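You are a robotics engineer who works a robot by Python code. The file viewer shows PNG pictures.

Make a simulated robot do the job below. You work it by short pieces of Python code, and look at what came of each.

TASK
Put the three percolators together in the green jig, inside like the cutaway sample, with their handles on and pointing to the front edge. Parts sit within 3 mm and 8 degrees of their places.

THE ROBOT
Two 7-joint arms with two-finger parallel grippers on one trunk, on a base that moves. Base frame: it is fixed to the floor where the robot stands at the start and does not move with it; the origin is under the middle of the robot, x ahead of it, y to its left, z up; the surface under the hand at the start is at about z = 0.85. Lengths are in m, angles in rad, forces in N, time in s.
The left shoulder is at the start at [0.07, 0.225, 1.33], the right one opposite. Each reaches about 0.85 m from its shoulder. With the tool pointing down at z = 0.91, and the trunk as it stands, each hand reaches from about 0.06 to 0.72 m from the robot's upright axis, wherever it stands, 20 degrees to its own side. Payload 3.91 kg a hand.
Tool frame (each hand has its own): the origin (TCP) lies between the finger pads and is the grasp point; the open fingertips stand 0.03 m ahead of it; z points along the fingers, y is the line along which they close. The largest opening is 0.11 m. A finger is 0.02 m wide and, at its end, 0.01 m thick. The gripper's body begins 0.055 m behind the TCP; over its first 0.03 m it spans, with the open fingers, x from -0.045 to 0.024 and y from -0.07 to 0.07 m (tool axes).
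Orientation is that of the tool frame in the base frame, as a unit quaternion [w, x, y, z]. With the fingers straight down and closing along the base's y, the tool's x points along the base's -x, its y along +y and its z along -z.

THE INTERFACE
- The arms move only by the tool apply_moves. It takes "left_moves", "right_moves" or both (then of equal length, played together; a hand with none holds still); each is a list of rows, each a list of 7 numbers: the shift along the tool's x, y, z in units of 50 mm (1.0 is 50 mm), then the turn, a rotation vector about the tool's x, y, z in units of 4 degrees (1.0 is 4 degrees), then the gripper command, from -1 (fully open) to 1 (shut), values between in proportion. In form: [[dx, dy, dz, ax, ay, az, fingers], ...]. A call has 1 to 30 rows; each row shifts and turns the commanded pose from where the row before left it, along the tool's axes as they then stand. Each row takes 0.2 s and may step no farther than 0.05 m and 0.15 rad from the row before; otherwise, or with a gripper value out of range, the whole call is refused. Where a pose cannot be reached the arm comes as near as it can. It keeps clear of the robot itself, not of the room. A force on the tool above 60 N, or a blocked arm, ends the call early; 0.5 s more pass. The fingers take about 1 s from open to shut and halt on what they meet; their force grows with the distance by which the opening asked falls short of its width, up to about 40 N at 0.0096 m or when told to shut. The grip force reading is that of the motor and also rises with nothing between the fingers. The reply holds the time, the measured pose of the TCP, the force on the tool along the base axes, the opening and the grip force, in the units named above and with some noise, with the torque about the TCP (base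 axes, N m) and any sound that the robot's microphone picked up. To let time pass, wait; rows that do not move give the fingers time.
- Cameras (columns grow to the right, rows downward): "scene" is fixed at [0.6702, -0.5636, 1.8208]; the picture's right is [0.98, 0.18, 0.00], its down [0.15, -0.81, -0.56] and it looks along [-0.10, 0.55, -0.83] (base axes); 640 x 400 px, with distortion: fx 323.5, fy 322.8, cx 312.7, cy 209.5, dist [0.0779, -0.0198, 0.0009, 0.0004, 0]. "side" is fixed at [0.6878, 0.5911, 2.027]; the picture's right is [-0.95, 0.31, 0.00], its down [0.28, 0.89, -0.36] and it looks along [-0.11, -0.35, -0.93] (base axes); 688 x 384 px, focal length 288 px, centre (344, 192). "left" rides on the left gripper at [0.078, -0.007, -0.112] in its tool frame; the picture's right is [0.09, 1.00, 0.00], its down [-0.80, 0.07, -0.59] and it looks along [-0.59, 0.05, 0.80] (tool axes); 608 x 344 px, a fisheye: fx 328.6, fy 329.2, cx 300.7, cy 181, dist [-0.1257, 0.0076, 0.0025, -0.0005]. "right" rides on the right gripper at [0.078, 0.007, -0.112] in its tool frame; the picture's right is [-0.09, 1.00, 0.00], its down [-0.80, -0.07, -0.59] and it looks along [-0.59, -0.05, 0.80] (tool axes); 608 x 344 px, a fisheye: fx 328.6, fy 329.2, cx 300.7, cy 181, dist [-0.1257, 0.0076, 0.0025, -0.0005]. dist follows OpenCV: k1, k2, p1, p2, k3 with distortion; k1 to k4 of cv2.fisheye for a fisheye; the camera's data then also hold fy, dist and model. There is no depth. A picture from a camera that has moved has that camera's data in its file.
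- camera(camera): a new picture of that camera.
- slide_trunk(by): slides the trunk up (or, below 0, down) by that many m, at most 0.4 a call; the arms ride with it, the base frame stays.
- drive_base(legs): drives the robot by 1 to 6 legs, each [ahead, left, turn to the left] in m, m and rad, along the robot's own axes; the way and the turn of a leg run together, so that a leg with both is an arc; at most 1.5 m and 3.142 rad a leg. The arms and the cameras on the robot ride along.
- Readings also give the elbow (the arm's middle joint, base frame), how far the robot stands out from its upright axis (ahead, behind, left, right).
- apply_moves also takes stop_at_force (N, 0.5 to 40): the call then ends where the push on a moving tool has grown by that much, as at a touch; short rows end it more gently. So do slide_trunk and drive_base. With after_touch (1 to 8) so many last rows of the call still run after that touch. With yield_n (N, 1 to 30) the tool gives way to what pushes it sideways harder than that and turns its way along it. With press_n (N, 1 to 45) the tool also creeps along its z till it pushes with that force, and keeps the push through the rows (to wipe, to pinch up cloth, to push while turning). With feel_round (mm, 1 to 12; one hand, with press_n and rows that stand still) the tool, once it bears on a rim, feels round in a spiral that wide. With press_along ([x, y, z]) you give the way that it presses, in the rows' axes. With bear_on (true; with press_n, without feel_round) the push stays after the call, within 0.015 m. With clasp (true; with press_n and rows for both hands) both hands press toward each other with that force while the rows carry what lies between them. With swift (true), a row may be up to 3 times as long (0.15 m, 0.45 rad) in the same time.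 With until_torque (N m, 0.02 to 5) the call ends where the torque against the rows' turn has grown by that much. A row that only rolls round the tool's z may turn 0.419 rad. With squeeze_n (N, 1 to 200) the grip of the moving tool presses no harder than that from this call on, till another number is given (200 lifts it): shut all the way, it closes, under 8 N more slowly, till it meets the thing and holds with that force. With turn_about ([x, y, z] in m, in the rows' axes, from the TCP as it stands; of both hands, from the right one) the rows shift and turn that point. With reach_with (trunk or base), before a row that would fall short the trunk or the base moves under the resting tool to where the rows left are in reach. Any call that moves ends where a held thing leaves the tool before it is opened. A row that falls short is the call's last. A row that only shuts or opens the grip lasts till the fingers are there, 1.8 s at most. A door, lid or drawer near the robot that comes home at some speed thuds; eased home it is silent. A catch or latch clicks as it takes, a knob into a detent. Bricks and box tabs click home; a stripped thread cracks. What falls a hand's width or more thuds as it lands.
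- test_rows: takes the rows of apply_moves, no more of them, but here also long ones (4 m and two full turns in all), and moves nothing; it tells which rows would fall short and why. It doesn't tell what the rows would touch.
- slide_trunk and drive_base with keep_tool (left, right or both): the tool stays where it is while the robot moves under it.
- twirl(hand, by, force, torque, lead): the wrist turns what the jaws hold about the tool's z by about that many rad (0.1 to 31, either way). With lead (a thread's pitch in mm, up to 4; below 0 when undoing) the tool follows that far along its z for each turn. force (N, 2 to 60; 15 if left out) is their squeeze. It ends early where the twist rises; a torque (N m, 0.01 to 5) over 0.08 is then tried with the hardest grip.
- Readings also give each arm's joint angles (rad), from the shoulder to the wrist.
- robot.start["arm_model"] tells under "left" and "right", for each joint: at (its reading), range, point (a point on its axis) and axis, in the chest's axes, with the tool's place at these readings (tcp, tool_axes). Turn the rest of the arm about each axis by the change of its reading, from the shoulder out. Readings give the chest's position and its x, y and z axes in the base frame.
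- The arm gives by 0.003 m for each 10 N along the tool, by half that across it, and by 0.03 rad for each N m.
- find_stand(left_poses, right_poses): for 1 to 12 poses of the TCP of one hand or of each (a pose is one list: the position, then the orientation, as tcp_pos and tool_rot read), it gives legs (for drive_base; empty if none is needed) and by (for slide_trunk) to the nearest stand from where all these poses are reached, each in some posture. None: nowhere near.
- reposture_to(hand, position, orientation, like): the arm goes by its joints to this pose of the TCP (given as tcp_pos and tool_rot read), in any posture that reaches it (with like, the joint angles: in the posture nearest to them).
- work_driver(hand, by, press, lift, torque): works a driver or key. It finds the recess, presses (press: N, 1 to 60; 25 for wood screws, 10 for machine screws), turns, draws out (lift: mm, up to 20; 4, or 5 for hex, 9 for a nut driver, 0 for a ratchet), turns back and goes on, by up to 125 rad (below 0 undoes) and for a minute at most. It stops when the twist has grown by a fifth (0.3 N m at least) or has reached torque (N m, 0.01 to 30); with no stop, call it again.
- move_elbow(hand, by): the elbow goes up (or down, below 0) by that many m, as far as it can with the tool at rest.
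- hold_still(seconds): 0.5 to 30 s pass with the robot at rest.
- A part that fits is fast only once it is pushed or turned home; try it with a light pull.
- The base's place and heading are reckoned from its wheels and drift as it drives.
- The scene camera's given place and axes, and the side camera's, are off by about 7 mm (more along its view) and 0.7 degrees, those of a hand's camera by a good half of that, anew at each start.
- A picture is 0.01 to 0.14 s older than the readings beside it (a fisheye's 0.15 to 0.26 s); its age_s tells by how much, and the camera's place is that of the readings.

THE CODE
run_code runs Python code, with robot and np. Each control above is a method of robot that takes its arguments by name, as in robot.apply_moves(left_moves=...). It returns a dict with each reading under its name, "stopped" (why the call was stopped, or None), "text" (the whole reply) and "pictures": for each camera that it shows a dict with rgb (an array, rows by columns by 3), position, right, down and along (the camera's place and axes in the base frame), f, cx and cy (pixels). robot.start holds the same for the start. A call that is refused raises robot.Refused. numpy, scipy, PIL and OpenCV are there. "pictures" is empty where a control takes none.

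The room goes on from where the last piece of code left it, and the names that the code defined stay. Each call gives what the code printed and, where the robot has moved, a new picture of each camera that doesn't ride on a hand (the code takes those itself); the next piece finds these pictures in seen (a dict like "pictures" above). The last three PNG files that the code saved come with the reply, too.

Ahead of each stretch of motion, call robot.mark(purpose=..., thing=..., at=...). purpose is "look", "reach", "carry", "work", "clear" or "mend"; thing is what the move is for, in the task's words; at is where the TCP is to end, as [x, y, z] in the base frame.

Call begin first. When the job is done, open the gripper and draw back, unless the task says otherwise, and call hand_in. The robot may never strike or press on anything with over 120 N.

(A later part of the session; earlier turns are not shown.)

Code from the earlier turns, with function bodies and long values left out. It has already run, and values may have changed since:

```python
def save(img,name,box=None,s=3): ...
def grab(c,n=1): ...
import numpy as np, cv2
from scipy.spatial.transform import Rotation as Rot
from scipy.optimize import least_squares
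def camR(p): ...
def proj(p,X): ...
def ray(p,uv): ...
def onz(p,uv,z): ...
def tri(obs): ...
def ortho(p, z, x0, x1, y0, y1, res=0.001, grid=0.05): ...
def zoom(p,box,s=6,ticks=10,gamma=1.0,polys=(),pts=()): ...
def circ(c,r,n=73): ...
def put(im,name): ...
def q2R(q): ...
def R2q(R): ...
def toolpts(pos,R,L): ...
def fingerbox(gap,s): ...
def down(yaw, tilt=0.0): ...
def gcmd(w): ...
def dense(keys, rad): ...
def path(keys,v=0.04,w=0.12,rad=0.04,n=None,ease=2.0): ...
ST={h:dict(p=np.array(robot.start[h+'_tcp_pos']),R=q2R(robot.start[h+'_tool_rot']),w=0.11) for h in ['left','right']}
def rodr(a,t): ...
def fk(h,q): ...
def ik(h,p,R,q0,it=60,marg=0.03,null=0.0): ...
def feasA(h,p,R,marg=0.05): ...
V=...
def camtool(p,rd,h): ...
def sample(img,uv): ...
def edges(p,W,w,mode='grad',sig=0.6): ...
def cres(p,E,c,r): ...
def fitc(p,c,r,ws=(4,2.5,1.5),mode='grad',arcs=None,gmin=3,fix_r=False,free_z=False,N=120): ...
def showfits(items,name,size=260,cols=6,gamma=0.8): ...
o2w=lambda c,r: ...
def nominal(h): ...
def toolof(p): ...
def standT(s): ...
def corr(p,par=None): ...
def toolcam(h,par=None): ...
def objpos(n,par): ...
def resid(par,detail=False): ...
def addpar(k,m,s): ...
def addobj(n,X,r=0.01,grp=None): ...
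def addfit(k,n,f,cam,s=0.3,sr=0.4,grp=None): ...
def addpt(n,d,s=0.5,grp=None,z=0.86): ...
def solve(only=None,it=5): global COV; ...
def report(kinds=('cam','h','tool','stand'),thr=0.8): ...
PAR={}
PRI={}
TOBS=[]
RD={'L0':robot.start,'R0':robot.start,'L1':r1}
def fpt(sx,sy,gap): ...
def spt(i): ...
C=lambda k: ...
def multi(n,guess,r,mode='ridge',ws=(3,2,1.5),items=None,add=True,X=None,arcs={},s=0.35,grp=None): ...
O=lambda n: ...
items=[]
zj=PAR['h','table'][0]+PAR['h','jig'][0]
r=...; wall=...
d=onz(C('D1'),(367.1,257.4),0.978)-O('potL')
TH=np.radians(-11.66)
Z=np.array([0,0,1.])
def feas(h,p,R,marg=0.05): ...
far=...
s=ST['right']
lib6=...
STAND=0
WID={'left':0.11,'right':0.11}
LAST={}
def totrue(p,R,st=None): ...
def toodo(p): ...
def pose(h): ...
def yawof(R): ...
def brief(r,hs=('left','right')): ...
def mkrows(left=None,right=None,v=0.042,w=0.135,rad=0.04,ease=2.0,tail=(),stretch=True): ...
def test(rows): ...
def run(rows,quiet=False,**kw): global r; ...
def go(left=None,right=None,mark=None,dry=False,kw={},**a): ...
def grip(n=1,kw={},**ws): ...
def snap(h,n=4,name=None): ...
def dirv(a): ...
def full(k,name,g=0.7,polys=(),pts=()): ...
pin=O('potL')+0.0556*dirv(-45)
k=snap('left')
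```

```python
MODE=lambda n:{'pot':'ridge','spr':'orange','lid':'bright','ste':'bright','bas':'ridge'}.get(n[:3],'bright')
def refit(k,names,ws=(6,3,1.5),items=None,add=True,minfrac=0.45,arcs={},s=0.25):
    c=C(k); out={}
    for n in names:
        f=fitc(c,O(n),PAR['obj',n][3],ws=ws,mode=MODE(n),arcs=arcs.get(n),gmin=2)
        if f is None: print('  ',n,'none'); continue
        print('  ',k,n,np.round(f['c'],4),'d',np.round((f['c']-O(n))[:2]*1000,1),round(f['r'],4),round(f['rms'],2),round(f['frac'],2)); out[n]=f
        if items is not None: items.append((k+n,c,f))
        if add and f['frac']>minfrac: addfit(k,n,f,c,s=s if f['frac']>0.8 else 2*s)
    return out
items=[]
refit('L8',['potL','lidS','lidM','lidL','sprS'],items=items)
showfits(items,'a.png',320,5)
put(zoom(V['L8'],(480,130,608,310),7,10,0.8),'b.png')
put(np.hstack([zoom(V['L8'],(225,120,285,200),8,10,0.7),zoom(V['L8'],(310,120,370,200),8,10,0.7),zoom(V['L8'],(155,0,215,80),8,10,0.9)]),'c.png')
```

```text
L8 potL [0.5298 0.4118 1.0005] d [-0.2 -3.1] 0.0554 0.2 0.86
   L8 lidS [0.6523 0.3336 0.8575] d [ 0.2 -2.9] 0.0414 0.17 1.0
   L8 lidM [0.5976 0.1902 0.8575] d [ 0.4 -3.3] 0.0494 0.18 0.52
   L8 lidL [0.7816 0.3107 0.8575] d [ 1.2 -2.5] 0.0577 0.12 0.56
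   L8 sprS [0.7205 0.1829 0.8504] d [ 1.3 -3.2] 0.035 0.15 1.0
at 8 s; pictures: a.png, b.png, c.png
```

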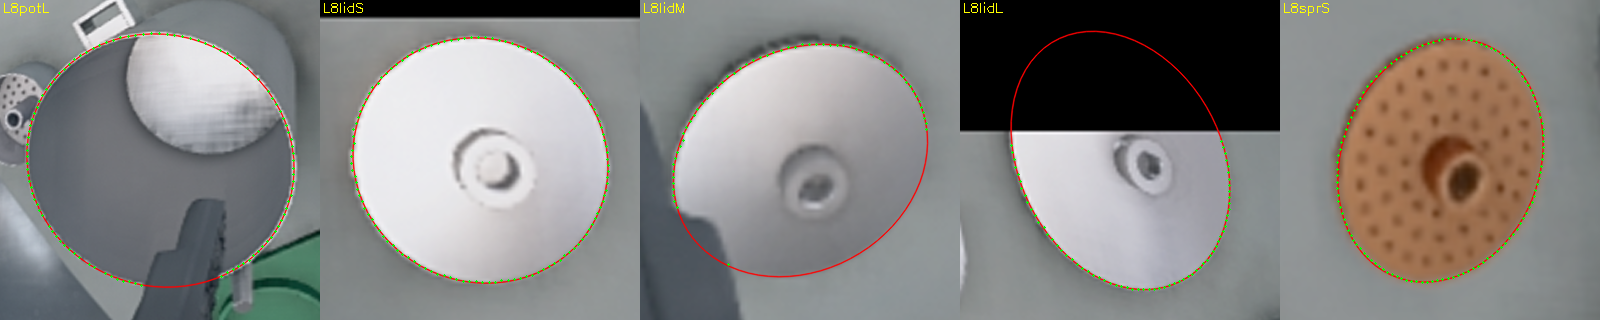

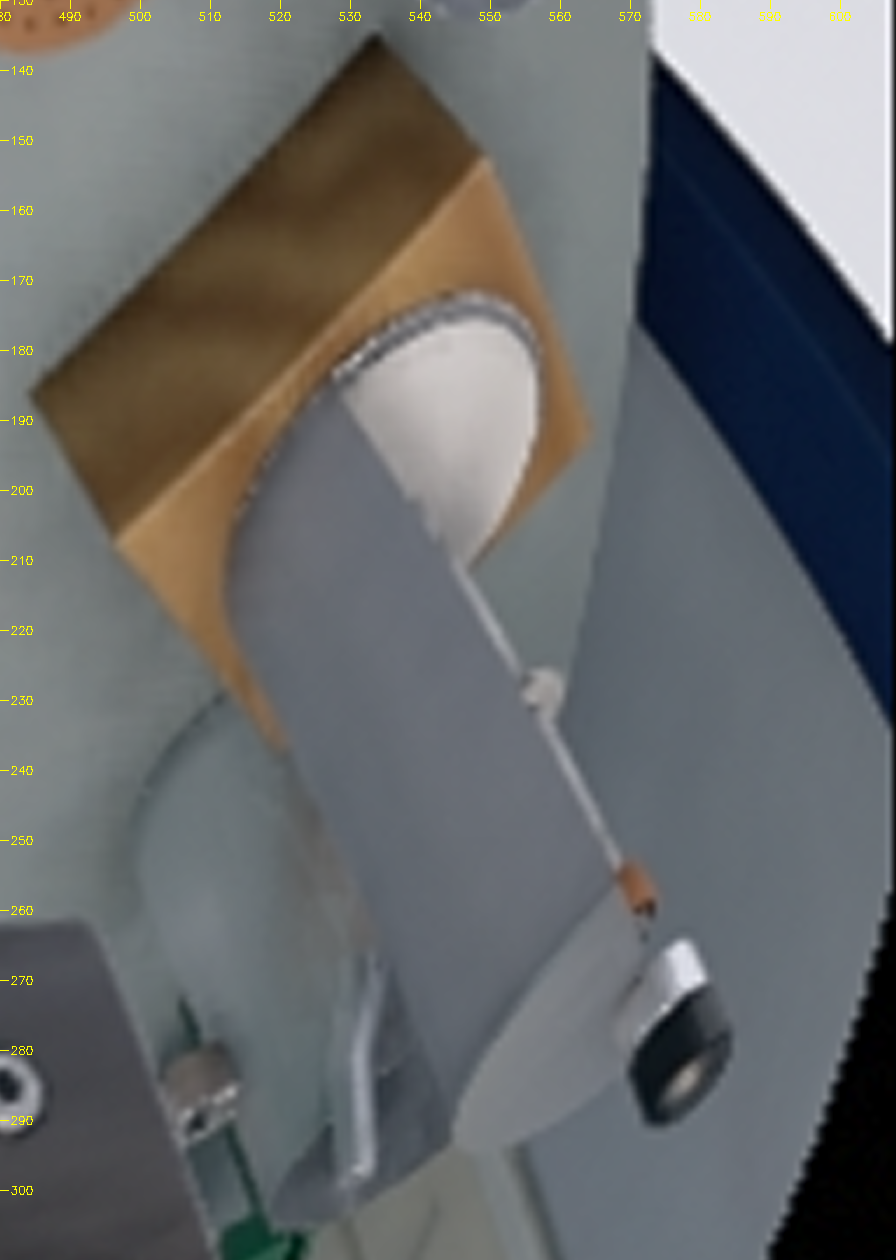

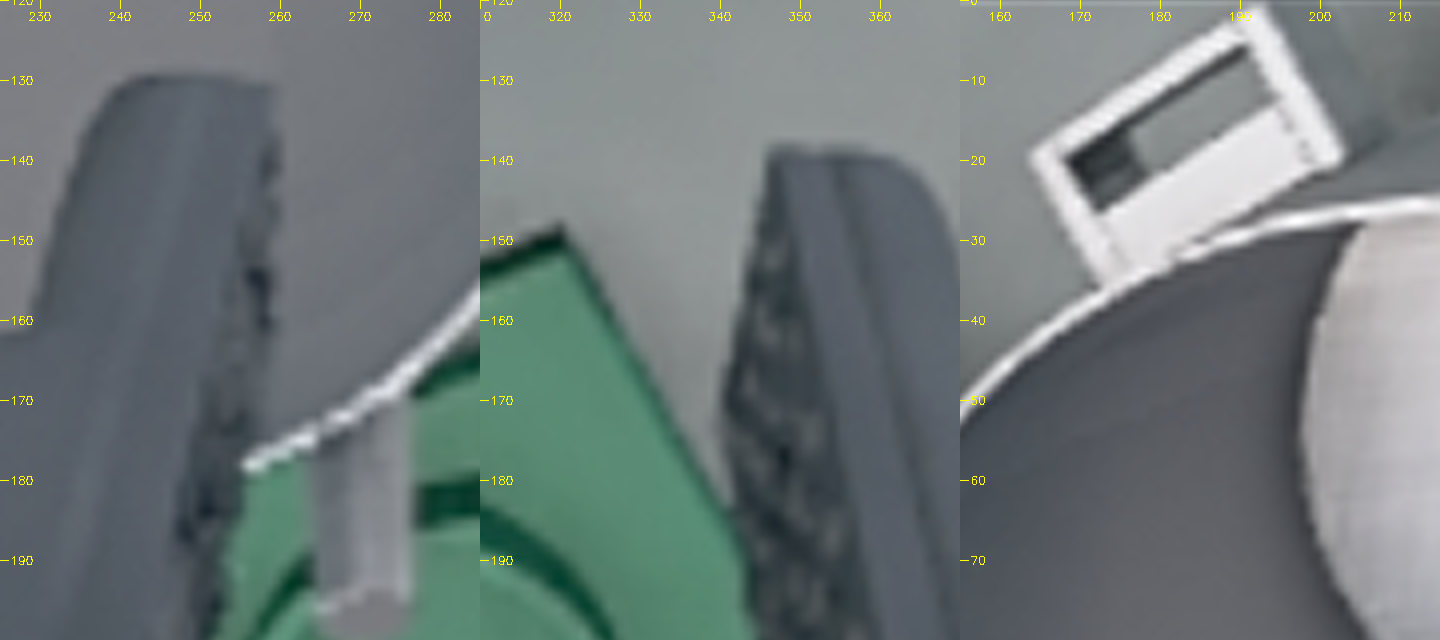

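```python
TOBS.append(('left',fpt(1,-1,0.0358),np.array((259.5,130.6)),0.6)); TOBS.append(('left',fpt(1,1,0.0358),np.array((346.2,138.3)),0.6))
addpt('jigBL',dict(L8=(320.7,151)),0.5); addpt('tubeS',dict(L8=(126.5,79.6)),0.5)
addpt('lugL',dict(L8=(155+(1173-960)/8,128/8),D1=(367.1,257.4)),0.6)
solve(); report(('cam','h','tool','view','obj'))
c=C('L8'); zl=O('potL')[2]-0.036
cs=[onz(c,uv,zl) for uv in [(167.8,20.2),(190.5,5.3),(195,12.5),(172.3,26.8)]]
print(np.round(cs,4),np.linalg.norm(cs[0]-cs[1]),np.linalg.norm(cs[1]-cs[2])); d=np.mean(cs,0)-O('potL'); print(np.degrees(np.arctan2(d[1],d[0])),np.hypot(*d[:2])); e=cs[1]-cs[0]+cs[2]-cs[3]; print(np.degrees(np.arctan2(e[1],e[0]))+90)
f=fitc(c,np.r_[O('potL')[:2],0.852],0.055,ws=(5,2,1.5),mode='bright',arcs=[(130,290)]); print(f['c'],f['r'],f['frac'])
```

```text
chi2 68.7 n 434 par 183
('cam', 'left') [ 0.3 -6.  -0.2  8.1  1.  12.7] +- [0.3 1.1 1.5 1.7 1.3 1. ]
('cam', 'right') [-0.8 -1.9  5.3  0.1  3.5  2.6] +- [0.3 1.1 1.5 2.1 1.6 1. ]
('cam', 'scene') [ 3.   5.3 -6.6 -0.9 -5.5  1.8] +- [3.4 3.5 2.8 3.  2.9 2.2]
('cam', 'side') [ 4.   4.3 -9.7  2.5 -9.4 -2.7] +- [4.9 4.4 3.6 3.5 4.  2.2]
('h', 'table') [852.9] +- [2.1]
('h', 'spr') [1.] +- [0.5]
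('h', 'stem') [0.7] +- [1.]
('h', 'lid') [8.] +- [0.7]
('h', 'jig') [8.9] +- [1.1]
('obj', 'stemM') [850.2 439.7 853.6  44. ] +- [  1.    1.  200.    0.6]
('obj', 'lidL') [780.3 311.7 860.9  57.4] +- [  0.7   0.6 200.    0.4]
('obj', 'lidS') [651.8 334.9 860.9  41.3] +- [  0.5   0.5 200.    0.3]
('obj', 'lidM') [596.8 192.1 860.9  49.3] +- [  0.5   0.5 200.    0.3]
('obj', 'sprL') [ 727.9 -342.8  853.9   50.6] +- [  1.1   1.1 200.    0.6]
('obj', 'stemS') [ 551.  -113.4  853.6   36.2] +- [  0.7   0.6 200.    0.6]
('obj', 'stemL') [ 346.  -265.7  853.6   52.4] +- [  1.4   1.3 200.    1.3]
('obj', 'sprS') [719.  184.6 853.9  34.9] +- [  0.6   0.6 200.    0.4]
('obj', 'sprM') [ 580.6 -326.8  853.9   42.7] +- [  0.8   0.9 200.    0.6]
('obj', 'jigFR') [280.  -94.5 861.9  10. ] +- [  0.9   1.1 200.   50. ]
('obj', 'jigFL') [363.2 306.  861.9  10. ] +- [  0.9   0.9 200.   50. ]
('obj', 'jigBL') [515.1 275.6 861.9  10. ] +- [  0.6   0.7 200.   50. ]
('obj', 'spoutL') [508.6 336.6 994.   10. ] +- [ 0.6  0.6  2.1 50. ]
('obj', 'tubeS') [422.6 493.8 885.7  10. ] +- [ 0.7  0.9  2.  50. ]
('tool', 'fing') [-1.2  9.8  2.6 28.6] +- [0.5 0.2 0.3 1.7]
('tool', 'screw') [ 21.   48.7  26.7 -66.7   0.2   0. ] +- [1.3 1.  0.6 1.9 0.2 0.1]
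('view', 'L0') [ 0.4 -0.1 -0.1  0.2  0.4 -0.6] +- [0.4 0.3 0.4 0.6 0.7 0.6]
('view', 'L1') [ 0.3 -0.2 -0.   0.1  0.3  0.4] +- [0.4 0.4 0.4 0.7 0.7 0.7]
('view', 'R0') [-0.4 -0.1 -0.   0.1 -0.4 -0.1] +- [0.4 0.4 0.4 0.7 0.7 0.7]
('obj', 'potL') [ 529.8  413.4 1003.3   55.7] +- [0.4 0.5 1.9 0.3]
('obj', 'potM') [ 702.6 -123.4  983.4   48. ] +- [0.9 0.9 2.1 0.4]
('obj', 'potS') [546.7  20.  963.8  40. ] +- [0.6 0.6 1.9 0.4]
('obj', 'ringS') [433.2 230.  861.9  41.4] +- [  0.8   0.6 200.    0.5]
('obj', 'ringM') [407.9 102.6 861.9  48.5] +- [  0.8   0.6 200.    0.5]
('obj', 'ringL') [378.3 -40.5 861.9  56.4] +- [  0.8   0.9 200.    0.5]
('obj', 'lugS') [557.5  68.9 926.6  10. ] +- [ 1.9  3.6  7.9 50. ]
('obj', 'spoutS') [533.6 -42.8 956.3  10. ] +- [ 1.1  2.3  4.6 50. ]
('obj', 'lugM') [ 646.2 -110.6  947.2   10. ] +- [ 1.   0.9  2.3 50. ]
('obj', 'spoutM') [ 774.4 -137.2  970.    10. ] +- [ 2.6  1.5  3.7 50. ]
('obj', 'knob1') [ 522.4 -211.2  880.2   10. ] +- [ 1.   0.9  4.3 50. ]
('obj', 'knob2') [ 510.7 -266.1  880.8   10. ] +- [ 1.   0.9  3.9 50. ]
('obj', 'knob3') [ 499.1 -319.8  882.4   10. ] +- [ 1.   1.   3.6 50. ]
('obj', 'topS') [ 551.5 -112.5  952.5   10. ] +- [ 0.8  0.7  2.1 50. ]
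('obj', 'topL') [ 347.3 -266.6  993.2   10. ] +- [ 1.2  1.7  2.2 50. ]
('view', 'L8') [-0.3  0.3  0.2 -0.2 -0.2  0.4] +- [0.4 0.4 0.4 0.7 0.7 0.7]
('obj', 'lugL') [548.5 477.3 970.   10. ] +- [ 2.3  1.2  6.5 50. ]
  res ('S1', 'lugM', array([-0.4 ,  0.83]))
  res ('left', 'tool', array([ 0.82, -0.48]))
  res ('left', 'tool', array([ 1.22, -0.28]))
[[0.5381 0.4839 0.9673]
 [0.5574 0.4788 0.9673]
 [0.5559 0.4721 0.9673]
 [0.5369 0.4773 0.9673]] 0.019956831902693522 0.0068768601381721485
75.0017478178942 0.06686376866956202
75.00386321822987
[0.52843003 0.41303064 0.852     ] 0.05588158238585818 0.425
at 8 s; pictures: none, as the robot has not moved
```

```python
pin=O('potL')+0.0552*dirv(-45)-0.006*Z
go(left=[(pin+0.03*Z,down(-135),0.03),(pin,None,0.02)],mark=('reach','large pot'),v=0.03,rad=0.02)
grip(left=0.0)
k=snap('left'); print(k); full(k,'a.png',polys=[circ(O(n),PAR['obj',n][3]) for n in ['potL','ringS','lidM']])
refit(k,['potL','lidS','sprS'],add=False,ws=(6,3,1.5));
```

```text
rows 5 every row is in reach
t 9.9 stopped None
  left cam-tcp [0.5697 0.3735 0.9984] yaw -135.3 z-axis [ 0.004  0.003 -1.   ] read-cam [0.7 2.1 0.3] F [0.0, -0.1, -0.4] M [-0.01, -0.03, -0.02] gap 0.0204 0.0 q [1.791, 0.759, -2.218, 1.208, -1.15, 0.311, -0.325]
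t 11.2 stopped None
  left cam-tcp [0.57   0.374  0.9981] yaw -135.4 z-axis [ 0.004  0.002 -1.   ] read-cam [-0.2  1.2 -0.1] F [-0.2, 0.1, -0.1] M [-0.02, 0.05, -0.04] gap 0.0024 40.3 q [1.791, 0.761, -2.218, 1.211, -1.15, 0.311, -0.325]
L9
   L9 potL [0.5311 0.413  1.0033] d [ 1.3 -0.4] 0.0562 0.2 0.61
   L9 lidS [0.6532 0.3329 0.8609] d [ 1.4 -2.1] 0.0415 0.18 1.0
   L9 sprS [0.7205 0.1812 0.8539] d [ 1.5 -3.4] 0.0351 0.21 1.0
at 11 s; pictures: scene, side, a.png
```

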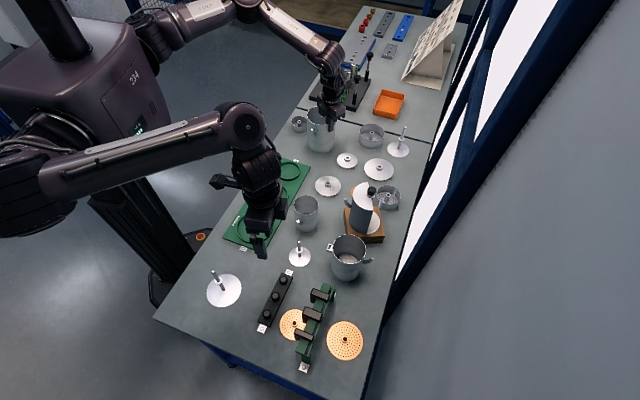

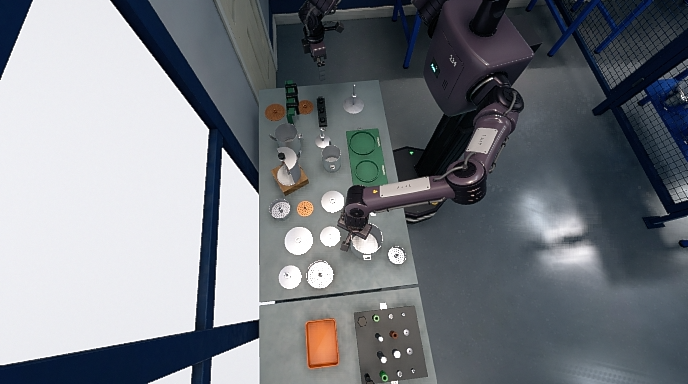

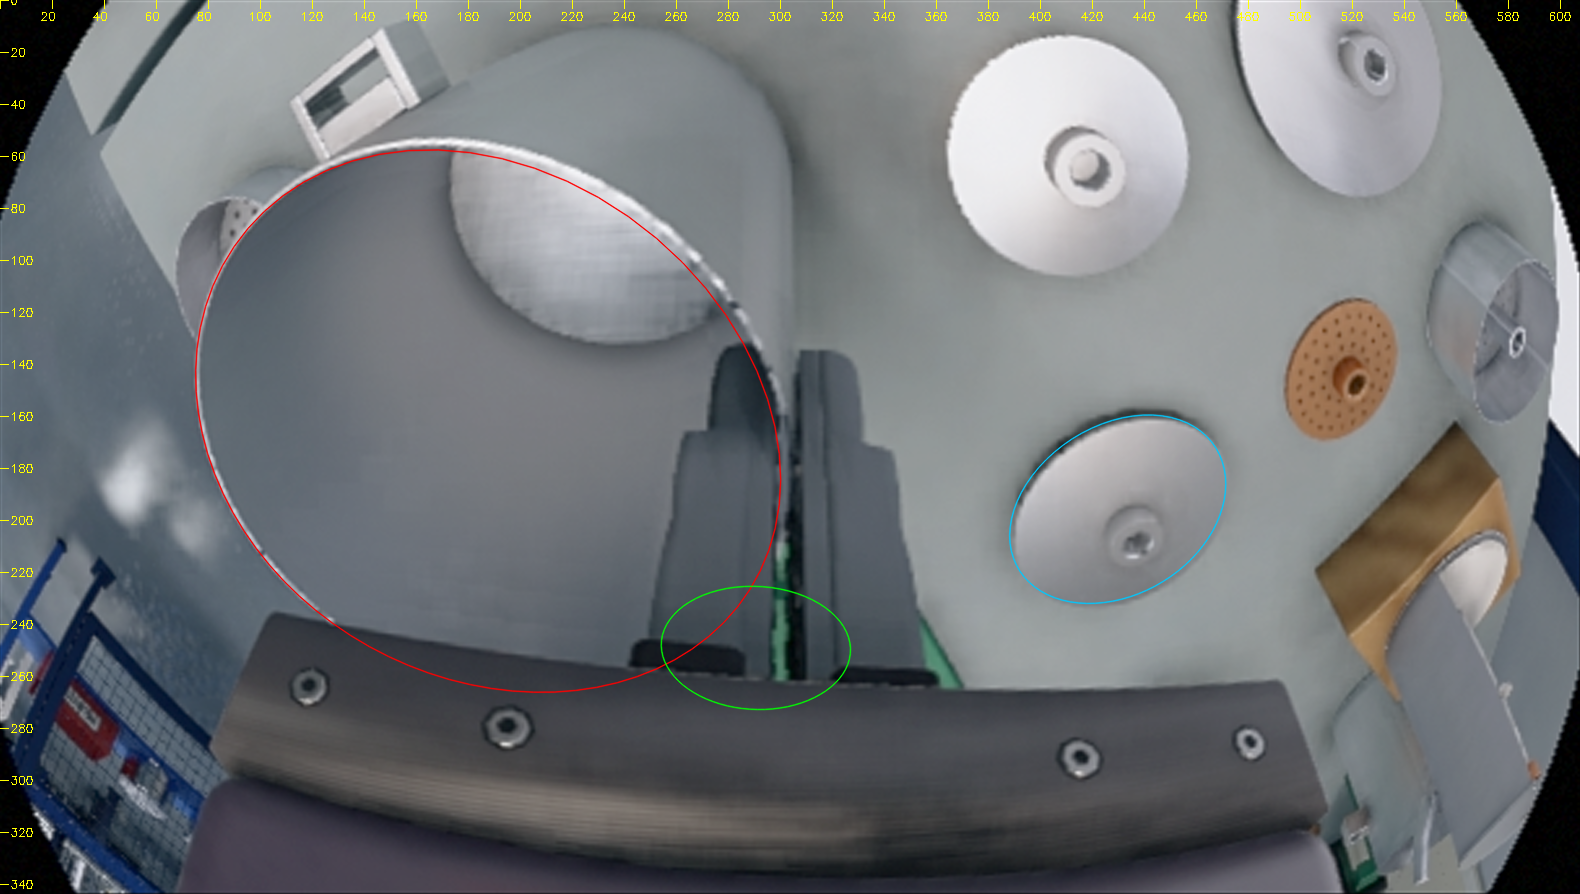

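```python
for k in ['L0','L1','L8','L9','R0']:
    h=V[k]['cam']; p,R=toolof(V[k]); rd=RD[k]; Rr=q2R(rd[h+'_tool_rot'])
    q=np.array(rd[h+'_joint angles']); pf,Rf,_,_=fk(h,q); Rc=np.array(rd['chest axes']).T; pf=np.array(rd['chest position'])+Rc@pf; Rf=Rc@Rf
    print(k,'read-cam',np.round((np.array(rd[h+'_tcp_pos'])-p)*1000,1),np.round(Rot.from_matrix(Rr@R.T).as_rotvec()*1000,1),'fk-cam',np.round((pf-p)*1000,1),np.round(Rot.from_matrix(Rf@R.T).as_rotvec()*1000,1),rd['chest axes'][0],rd['chest axes'][1])
refit('L9',['lidS','sprS','lidM','lidL'],ws=(6,3,1.5))
import copy
solve(); report(('cam','h','view'),0.5)
Vcam=dict(V)
def readview(k):
    p=dict(Vcam[k]); h=p['cam']; rd=RD[k]; Rt=q2R(rd[h+'_tool_rot']); t,Rn=nominal(h); R=Rn@Rt.T
    p.update(position=np.array(rd[h+'_tcp_pos'])+Rt@t,right=R[0],down=R[1],along=R[2]); return p
PARcam=copy.deepcopy(PAR)
for k in ['L0','L1','L8','L9','R0']: V[k]=readview(k)
solve(); report(('cam','h','view'),0.5)
PARread=copy.deepcopy(PAR); V.update(Vcam); PAR.update(PARcam)
```

```text
L0 read-cam [ 1.2 -1.5 -0.2] [ 0.5 -0.1  2.5] fk-cam [-4.2 -1.6  2.9] [ 0.8 -3.7  0.3] [1.0, 0.0, -0.0046] [0.0, 1.0, 0.0]
L1 read-cam [ 1.8 -1.1  0. ] [-2.  -2.4 -0.9] fk-cam [-2.2 -1.1  2. ] [ 0.8 -7.1 -2.8] [1.0, 0.0, -0.0039] [0.0, 1.0, 0.0002]
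L8 read-cam [ 1.1 -0.2  0.7] [-1.6 -0.2 -3.4] fk-cam [-2.5  1.   4.8] [-0.2 -4.6 -0.5] [1.0, 0.0, -0.0048] [0.0, 1.0, -0.0005]
L9 read-cam [-0.2  1.2 -0.1] [ 1.7 -0.9 -1.1] fk-cam [-3.3  0.6  1.4] [ 0.7 -4.4  0. ] [1.0, 0.0, -0.005] [0.0, 1.0, -0.0007]
R0 read-cam [ 0.1 -0.1  0.2] [ 0.2 -0.5  4.1] fk-cam [-6.8 -1.   3.5] [-0.2 -3.3  0.5] [1.0, 0.0, -0.0046] [0.0, 1.0, 0.0]
   L9 lidS [0.6532 0.3329 0.8609] d [ 1.4 -2.1] 0.0415 0.18 1.0
   L9 sprS [0.7205 0.1812 0.8539] d [ 1.5 -3.4] 0.0351 0.21 1.0
   L9 lidM [0.5975 0.1895 0.8609] d [ 0.8 -2.7] 0.0493 0.18 0.52
   L9 lidL [0.7826 0.3094 0.8609] d [ 2.3 -2.3] 0.0578 0.15 0.63
chi2 82.1 n 452 par 189
('cam', 'left') [ 0.4 -6.2 -0.1  9.6  1.7 12.6] +- [0.3 1.1 1.5 1.6 1.2 1. ]
('cam', 'right') [-0.8 -2.   5.4  1.2  2.9  2.5] +- [0.3 1.1 1.5 2.  1.6 1. ]
('cam', 'scene') [ 2.3  5.1 -5.4 -1.  -6.3  1.8] +- [3.4 3.5 2.8 3.  2.9 2.2]
('cam', 'side') [ 3.9  4.4 -8.3  1.9 -9.2 -3.4] +- [4.9 4.4 3.6 3.5 4.  2.2]
('h', 'table') [854.4] +- [2.]
('h', 'spr') [1.] +- [0.5]
('h', 'stem') [0.7] +- [1.]
('h', 'lid') [7.7] +- [0.7]
('h', 'jig') [8.5] +- [1.1]
('view', 'L0') [ 0.3 -0.2 -0.1  0.4  0.3 -0.5] +- [0.4 0.3 0.4 0.6 0.7 0.6]
('view', 'L1') [ 0.5 -0.2  0.   0.   0.4  0.4] +- [0.4 0.4 0.4 0.7 0.7 0.7]
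('view', 'R0') [-0.4 -0.  -0.   0.  -0.4 -0.1] +- [0.4 0.4 0.4 0.7 0.7 0.7]
('view', 'L8') [ 0.  -0.1  0.5  0.5  0.2  0.4] +- [0.3 0.3 0.3 0.6 0.7 0.7]
('view', 'L9') [-0.4  0.6 -0.4 -0.7 -0.4 -0. ] +- [0.3 0.3 0.4 0.7 0.7 0.7]
  res ('S1', 'jigBL', array([-0.21, -0.51]))
  res ('S1', 'lugM', array([-0.38,  0.86]))
  res ('L0', 'jigBL', array([-0.67,  0.29]))
  res ('R0', 'jigBL', array([-0.56,  0.3 ]))
  res ('left', 'tool', array([-0.13, -0.52]))
  res ('left', 'tool', array([ 0.95, -0.52]))
  res ('right', 'tool', array([0.08, 0.52]))
  res ('right', 'tool', array([-0.76,  0.58]))
  res ('right', 'tool', array([0.07, 0.7 ]))
  res ('left', 'tool', array([ 1.34, -0.29]))
chi2 59.1 n 452 par 189
('cam', 'left') [ 0.3 -6.1 -0.1  8.7  0.1 13.3] +- [0.3 1.1 1.5 1.6 1.2 1. ]
('cam', 'right') [-0.5 -2.1  5.5  3.5  5.2  1.4] +- [0.3 1.1 1.5 2.  1.6 1. ]
('cam', 'scene') [ 3.9  4.8 -6.1 -0.3 -5.9  3.7] +- [3.4 3.5 2.8 3.  2.9 2.2]
('cam', 'side') [ 4.   5.2 -8.6  1.3 -8.2 -1.9] +- [4.9 4.4 3.6 3.5 4.  2.2]
('h', 'table') [854.6] +- [2.]
('h', 'spr') [1.] +- [0.5]
('h', 'stem') [0.5] +- [1.]
('h', 'lid') [7.4] +- [0.7]
('h', 'jig') [7.9] +- [1.]
('view', 'L0') [ 0.3  0.   0.1 -0.1  0.5  0.1] +- [0.4 0.3 0.4 0.6 0.7 0.6]
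('view', 'L1') [ 0.   0.  -0.2 -0.  -0.1 -0.1] +- [0.4 0.4 0.4 0.7 0.7 0.7]
('view', 'R0') [-0.1 -0.   0.   0.  -0.1  0.1] +- [0.4 0.4 0.4 0.7 0.7 0.7]
('view', 'L8') [-0.2  0.2 -0.  -0.3 -0.2  0.1] +- [0.3 0.3 0.3 0.6 0.7 0.7]
('view', 'L9') [ 0.  -0.3 -0.   0.2 -0.1 -0.1] +- [0.3 0.3 0.4 0.7 0.7 0.7]
  res ('S1', 'jigBL', array([-0.24, -0.51]))
  res ('S1', 'lugM', array([-0.32,  0.84]))
  res ('R0', 'jigBL', array([-0.51,  0.34]))
  res ('left', 'tool', array([ 0.58, -0.27]))
  res ('right', 'tool', array([-0.62,  0.39]))
  res ('right', 'tool', array([-0.23, -0.78]))
  res ('left', 'tool', array([ 1.07, -0.15]))
  res ('left', 'tool', array([-0.83, -0.2 ]))
at 11 s; pictures: none, as the robot has not moved
```

```python
for k in ['L0','L1','L8','L9','R0']: V[k]=readview(k)
PAR.update(PARread)
for k in PRI:
    if k[0]=='view': PRI[k]=(np.zeros(6),np.array([.0003]*3+[.0012]*3))
solve()
LOG=[]
lib7 = r'''
def pose(h): return totrue(np.array(LAST[h+'_tcp_pos']),q2R(LAST[h+'_tool_rot']))
def snap(h,n=4,name=None):
    p=grab(h,n); k=name or {'left':'L','right':'R','scene':'S','side':'D'}[h]+str(len(V)); p['id']=k; p['stand']=STAND; RD[k]={a:b for a,b in LAST.items() if a!='pictures'}
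    if h in('left','right'):
        Vcam[k]=p; p=readview(k); addpar(('view',k),[0]*6,[.0003]*3+[.0012]*3)
    V[k]=p; return k
def brief(r,hs=('left','right')):
    print('t',r['clock'],'stopped',r['stopped']); LOG.append({a:b for a,b in r.items() if a!='pictures'})
    for h in hs:
        p,R=pose(h); print(' ',h,np.round(p,4),'yaw %.1f'%yawof(R),'z',np.round(R[:,2],3),'F',r[h+'_ft_force'],'M',r[h+'_moment'],'gap',r[h+'_finger_gap'],r[h+'_grasp_force'],'q',np.round(r[h+'_joint angles'],2).tolist())
    known=('clock','left_','right_','trunk travel','robot x','stands out','chest','left joints','right joints')
    for l in r['text'].split('\n'):
        if not l.startswith(known): print('  >',l)
def vpose(k):
    # tool pose at a view, with that view's fitted correction
    c=C(k); tc=toolcam(c['cam']); Rt=camR(c).T@camR(tc); return c['position']-Rt@tc['position'],Rt
'''
open('lib7.py','w').write(lib7); exec(lib7)
print(r['right_tcp_pos'],r['right_tool_rot'])
items=[]
f=refit('L9',['potL'],add=False,items=items)['potL']
c=C('L9'); zt=PAR['h','table'][0]
fb=fitc(c,np.r_[O('potL')[:2],zt+0.002],0.055,ws=(5,2,1.5),mode='bright',arcs=[(140,290)]); print(fb['c'],fb['r'],fb['frac'])
f2=fitc(c,O('potL'),0.0557,ws=(5,2,1.5),mode='ridge',free_z=True); print(f2['c'],f2['r'],f2['frac'],O('potL'),PAR['obj','potL'][3],zt)
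p,R=vpose('L9'); print(p,R.T@(O('potL')-p))
for n in ['ringS','ringM','ringL','potS','lidM']: print(n,O(n))
```

```text
chi2 58.4 n 452 par 189
[0.5178, -0.2273, 1.2123] [-0.001, -0.001, 1.0, 0.0]
   L9 potL [0.5308 0.4139 1.0031] d [-0.   1.1] 0.0562 0.16 0.6
[0.53122174 0.41411565 0.85651067] 0.05494700287617587 0.3333333333333333
[0.62332725 0.43829481 1.10685478] 1.441862752210295e-05 0.6083333333333333 [0.53087063 0.41279256 1.00306513] 0.05584996419133696 0.8545106692806528
[0.56980965 0.37499711 0.99801283] [-0.00117696 -0.05424913 -0.00509075]
ringS [0.43480439 0.22884842 0.86242268]
ringM [0.40972689 0.10162059 0.86242268]
ringL [ 0.38028751 -0.04136053  0.86242268]
potS [0.5481623  0.01948133 0.9644296 ]
lidM [0.59792169 0.19145169 0.86188317]
at 11 s; pictures: none, as the robot has not moved
```

```python
offL=np.array([-0.0006,-0.055,0]); Rn=down(-41.9)
tcp=O('ringL')-Rn@offL; tcp[2]=O('ringL')[2]+0.1435
p,R=pose('left')
go(left=[(p+0.065*Z,R),(tcp+0.06*Z,Rn),(tcp+0.028*Z,Rn)],mark=('carry','large pot'),rad=0.04)
k=snap('left'); print(k); p,R=pose('left'); cpot=p+R@offL
full(k,'a.png',polys=[circ(cpot+0.005*Z,0.0558),circ(cpot-0.1435*Z,0.0565)]+[circ(O(n),PAR['obj',n][3]) for n in ['ringL','ringM','potS','stemS']])
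```

```text
rows 17 every row is in reach
t 15.0 stopped None
  left [ 0.4175 -0.0029  1.0348] yaw -41.8 z [ 0.001  0.008 -1.   ] F [-0.4, -0.3, -4.5] M [0.18, -0.12, -0.01] gap 0.0024 40.1 q [1.82, 0.19, -1.94, 1.77, -1.22, 0.18, 2.41]
L10
at 15 s; pictures: scene, side, a.png
```

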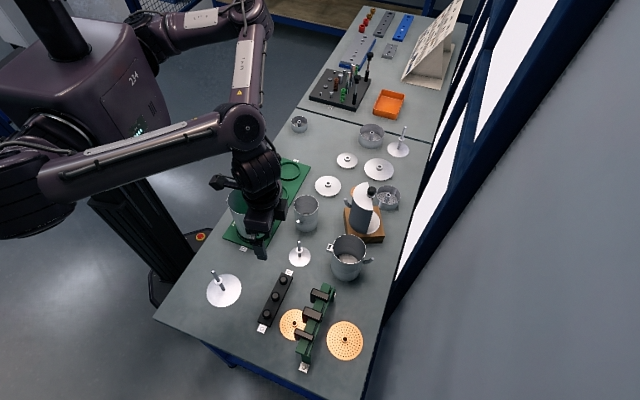

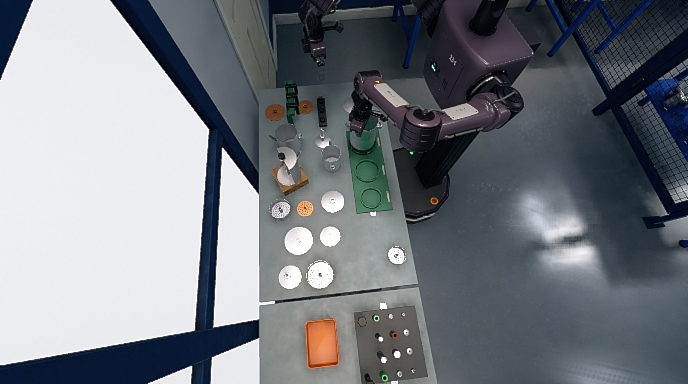

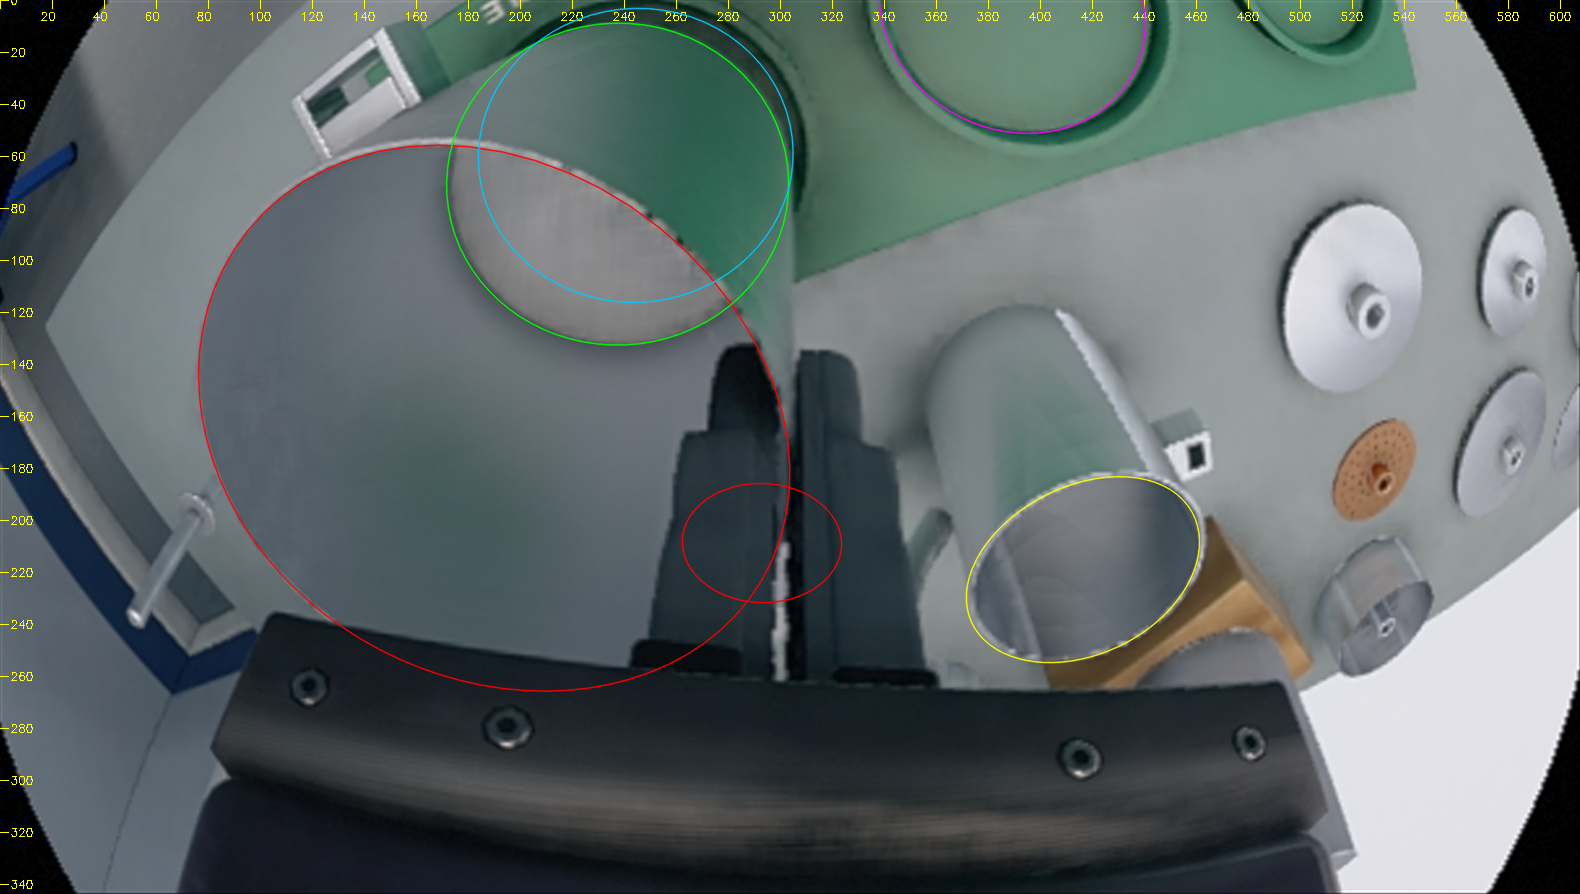

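```python
items=[]
refit('L10',['potS','lidM','lidS','sprS'],ws=(3,1.5),items=items)
addpt('jigBL',dict(L10=(544.3,34.2)),0.6); addpt('topL',dict(L10=(52.2,237.6)),0.7); addpt('lugS',dict(L10=(460.3,175)),0.7)
c=C('L10')
f=fitc(c,O('ringM'),0.0485,ws=(2,1.5),mode='bright',arcs=[(-130,60)]); print('ringM',f['c'],f['r'],f['frac']); items.append(('ringM',c,f))
f=fitc(c,O('ringL'),0.0632,ws=(3,1.5),mode='dark',arcs=[(70,170)],fix_r=True); print('ringL',f['c'],f['r'],f['frac'],O('ringL')); items.append(('ringL',c,f))
p,R=vpose('L10'); cb=p+R@(offL+[0,0,0.1415])
fb=fitc(c,cb,0.055,ws=(3,1.5),mode='bright',arcs=[(235,385)]); print('floor',fb['c'],fb['r'],fb['frac'],cb); items.append(('floor',c,fb))
solve(); report(('cam','h','view'),0.8)
showfits(items,'a.png',400,4)
c=C('L10'); p,R=vpose('L10')
put(zoom(c,(170,0,470,140),5.3,10,0.6,[circ(p+R@(offL+[0,0,0.1435]),0.0565),circ(O('ringL')+0.014*Z,0.058),circ(O('ringL'),0.0632),circ(O('ringM')+0.014*Z,0.05),circ(O('ringM')+0.014*Z,0.0545)]),'b.png')
print(p+R@(offL+[0,0,0.1435]),O('ringL'))
```

```text
L10 potS [0.5477 0.0214 0.9644] d [-0.5  1.9] 0.0397 0.22 0.95
   L10 lidM [0.5981 0.1933 0.8619] d [0.1 1.9] 0.0493 0.15 0.99
   L10 lidS [0.6522 0.3356 0.8619] d [-0.7  1.4] 0.0411 0.19 0.79
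   L10 sprS [0.7201 0.1864 0.8555] d [0.4 2.3] 0.0349 0.17 1.0
ringM [0.41016567 0.10403444 0.86242268] 0.04835537004400933 0.5
ringL [ 0.38202213 -0.04391125  0.86242268] 0.0632 0.18333333333333332 [ 0.38028751 -0.04136053  0.86242268]
floor [ 0.38189683 -0.04291733  0.89293022] 0.05481190321475008 0.35 [ 0.38140171 -0.04311802  0.89293022]
chi2 68.6 n 476 par 195
('cam', 'left') [ 0.2 -5.7  0.3  8.  -0.1 12.7] +- [0.3 1.1 1.5 1.6 1.3 1. ]
('cam', 'right') [-0.7 -1.8  5.8  2.8  4.   1.4] +- [0.3 1.1 1.5 2.  1.7 1.1]
('cam', 'scene') [ 3.9  5.  -4.6 -1.  -5.9  3.7] +- [3.4 3.5 2.7 2.9 2.9 2.1]
('cam', 'side') [ 4.4  6.1 -7.1  0.7 -8.1 -2.2] +- [4.8 4.4 3.5 3.5 3.9 2.2]
('h', 'table') [855.4] +- [2.]
('h', 'spr') [1.1] +- [0.5]
('h', 'stem') [0.6] +- [1.]
('h', 'lid') [7.3] +- [0.6]
('h', 'jig') [7.] +- [0.9]
('view', 'L0') [ 0.1  0.1 -0.  -0.5  0.8  0. ] +- [0.3 0.3 0.3 0.9 1.  0.9]
('view', 'L1') [-0.   0.1 -0.  -0.4 -0.1 -0.4] +- [0.3 0.3 0.3 1.  1.  0.9]
('view', 'R0') [-0.1  0.1  0.  -0.4 -0.3  0.2] +- [0.3 0.3 0.3 1.  1.1 1.1]
('view', 'L8') [-0.1  0.2  0.  -0.9 -0.6  0.1] +- [0.3 0.3 0.3 0.9 1.  1. ]
('view', 'L9') [ 0.  -0.1  0.   0.5 -0.1 -0.4] +- [0.3 0.3 0.3 1.  1.1 1.1]
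('view', 'L10') [ 0.1 -0.3  0.   0.6  0.1  0.8] +- [0.3 0.3 0.3 1.  0.9 1. ]
  res ('S1', 'lugM', array([-0.25,  0.92]))
  res ('R0', 'jigBL', array([-0.84,  0.23]))
  res ('left', 'tool', array([ 1.22, -0.14]))
  res ('left', 'tool', array([-0.91, -0.24]))
[ 0.38142544 -0.04354525  0.89100996] [ 0.38056797 -0.04107261  0.86243095]
at 15 s; pictures: a.png, b.png
```

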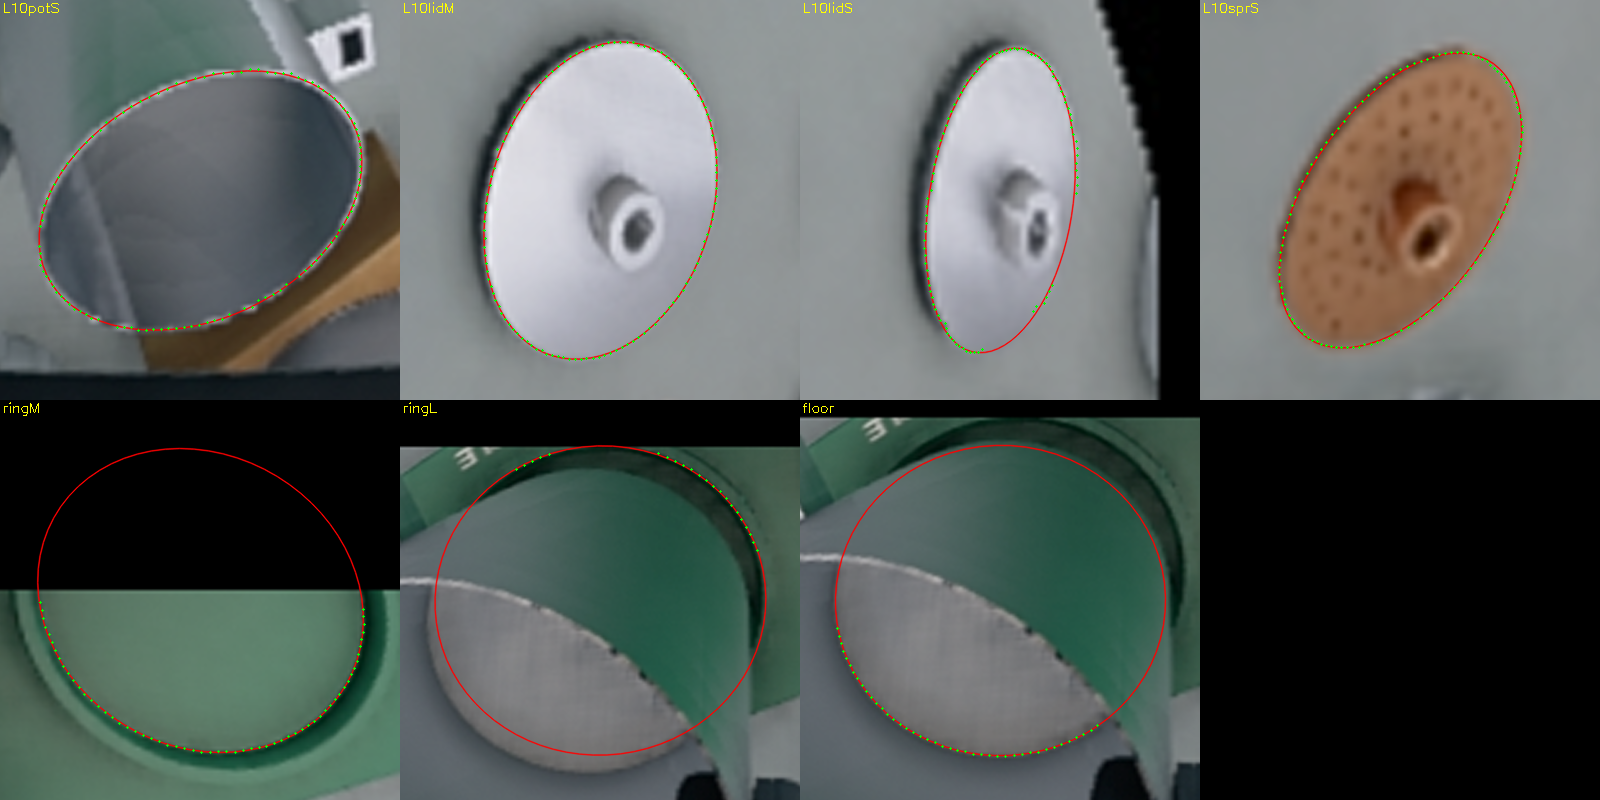

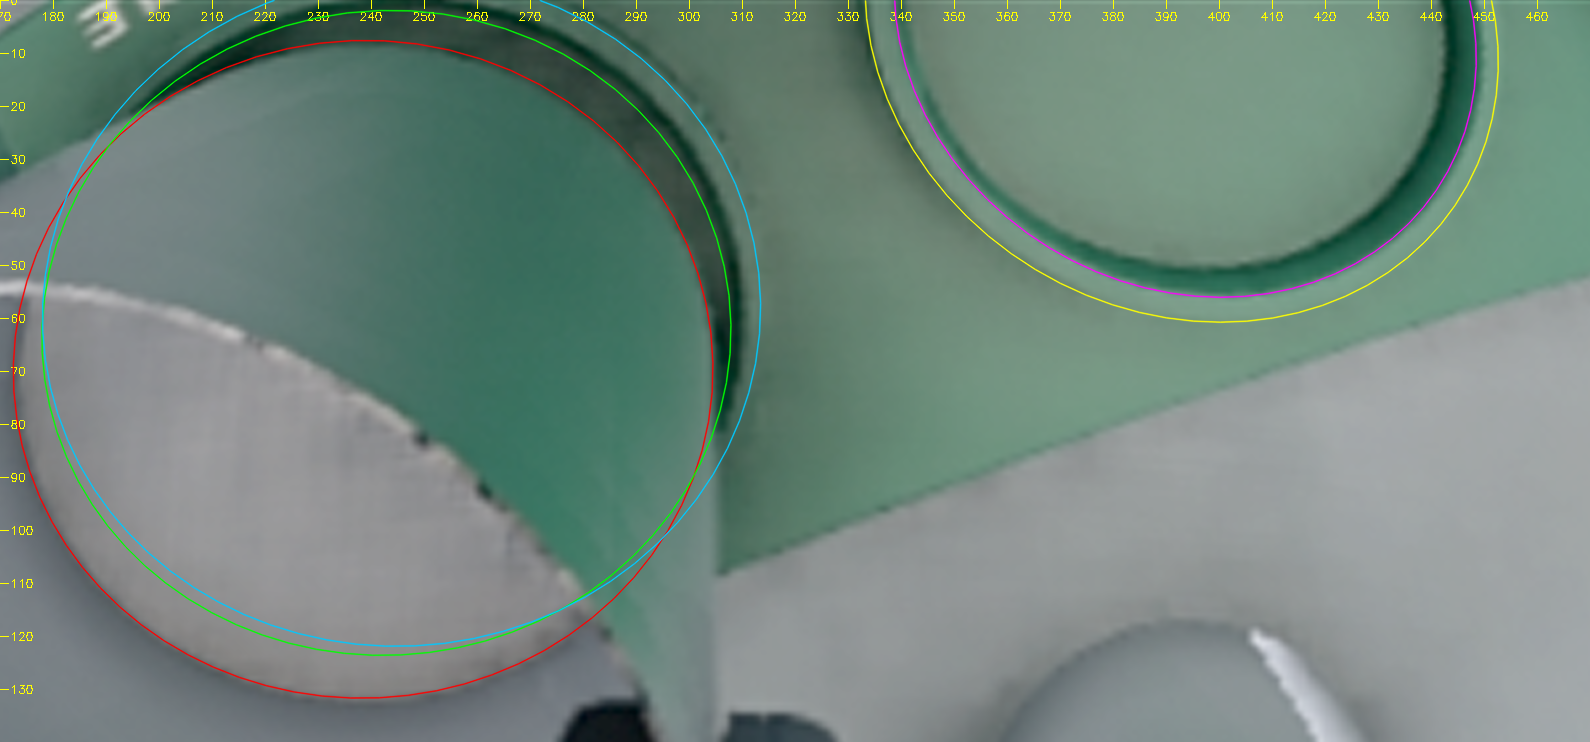

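```python
VS=np.array([.0008]*3+[.0015]*3)
for k in PRI:
    if k[0]=='view': PRI[k]=(np.zeros(6),VS)
exec(lib7.replace('[.0003]*3+[.0012]*3','VS'))
def fitring(k,n,a_in,a_out,add=True,items=None):
    c1=C(k); X=O(n); r=RR[n]; wall=0.007
    for it in range(2):
        Es=[]
        for rr,arcs,mode in [(r,a_in,'bright'),(r+wall,a_out,'dark')]:
            E,g,ok=edges(c1,circ(X,rr,181),2.5 if it==0 else 1.2,mode); a=np.linspace(0,360,181)
            ok&=np.any([((a-a0)%360)<=(a1-a0) for a0,a1 in arcs]+[a<0],0)&(g>3); Es.append(E[ok])
        o=least_squares(lambda x:np.r_[cres(c1,Es[0],np.r_[x[:2],X[2]],x[2]),cres(c1,Es[1],np.r_[x[:2],X[2]],x[2]+x[3]) if len(Es[1]) else [],(x[3]-0.007)*5000,(x[2]-RR[n])*2000],[X[0],X[1],r,wall],loss='soft_l1',f_scale=0.4,x_scale=0.001)
        X=np.r_[o.x[:2],X[2]]; r=o.x[2]; wall=o.x[3]
    print(k,n,np.round(o.x,4),'d',np.round((X-O(n))*1000,1),round(np.std(o.fun),2)); f=dict(c=X,r=r,E=np.vstack(Es))
    if items is not None: items.append((k+n,c1,f))
    if add: addfit(k,n,f,c1,s=0.35,grp='jig')
RR=dict(ringS=0.0405,ringM=0.0485,ringL=0.0565)
fitring('L1','ringS',[(-60,10),(70,110)],[(170,260)]); fitring('L1','ringM',[(-100,100)],[(140,220)]); fitring('L1','ringL',[(-130,-70),(10,60)],[(90,185)])
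fitring('L10','ringM',[(-130,60)],[])
solve(); report(('cam','h','view'),1.0)
p,R=vpose('L10'); foot=p+R@(offL+[0,0,0.1435])+[0.0004,0.0002,0]; d=O('ringL')-foot; print(foot,O('ringL'),d)
p0,R0_=pose('left'); dxy=np.r_[d[:2],0]
go(left=[(p0+dxy-0.010*Z,R0_),(np.r_[(p0+dxy)[:2],1.004],)],mark=('carry','large pot'),v=0.007,rad=0.005)
```

```text
L1 ringS [0.4366 0.2298 0.0405 0.007 ] d [1.4 0.8 0. ] 0.27
L1 ringM [0.4102 0.1017 0.0484 0.007 ] d [ 0.1 -0.   0. ] 0.2
L1 ringL [ 0.3805 -0.0411  0.0564  0.007 ] d [-0.1 -0.   0. ] 0.2
L10 ringM [0.4107 0.1033 0.0483 0.007 ] d [0.6 1.5 0. ] 0.21
chi2 65.3 n 479 par 195
('cam', 'left') [ 0.2 -6.  -0.1  7.9 -0.1 12.9] +- [0.3 1.1 1.6 1.8 1.5 1.1]
('cam', 'right') [-0.6 -2.1  5.4  3.4  4.6  1.3] +- [0.4 1.1 1.6 2.3 2.  1.1]
('cam', 'scene') [ 3.7  5.1 -5.5 -1.  -6.1  3.4] +- [3.4 3.5 3.  3.  3.  2.3]
('cam', 'side') [ 4.9  5.7 -8.1  1.2 -7.7 -2.6] +- [4.9 4.4 3.8 3.5 4.  2.3]
('h', 'table') [855.1] +- [2.1]
('h', 'spr') [1.] +- [0.5]
('h', 'stem') [0.6] +- [1.]
('h', 'lid') [7.3] +- [0.6]
('h', 'jig') [7.2] +- [0.9]
('view', 'L0') [ 0.3  0.3  0.1 -0.4  1.   0.3] +- [0.6 0.6 0.6 1.2 1.3 1.1]
('view', 'L1') [ 0.4  0.6 -0.2 -0.5  0.1 -0.2] +- [0.6 0.6 0.6 1.2 1.3 1.2]
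('view', 'R0') [-0.3  0.1  0.1 -0.2 -0.2  0.4] +- [0.7 0.7 0.7 1.3 1.4 1.3]
('view', 'L8') [-0.5  0.3  0.2 -0.6 -0.5  0.1] +- [0.6 0.6 0.5 1.3 1.4 1.3]
('view', 'L9') [-0.1 -0.2 -0.1  0.3 -0.4 -0.5] +- [0.6 0.6 0.6 1.3 1.4 1.3]
('view', 'L10') [ 0.2 -1.1  0.   0.4 -0.   0.3] +- [0.6 0.6 0.6 1.3 1.2 1.2]
  res ('left', 'tool', array([ 1.04, -0.1 ]))
[ 0.38193972 -0.04414454  0.89097807] [ 0.38052838 -0.04050741  0.86235528] [-0.00141135  0.00363713 -0.02862278]
rows 7 every row is in reach
t 16.7 stopped None
  left [4.1710e-01 6.0000e-04 1.0085e+00] yaw -41.9 z [-0.003  0.003 -1.   ] F [-0.5, 2.5, 7.3] M [0.18, 0.08, 0.01] gap 0.0024 39.9 q [1.77, 0.19, -1.97, 1.75, -1.18, 0.13, 2.39]
at 17 s; pictures: scene, side
```

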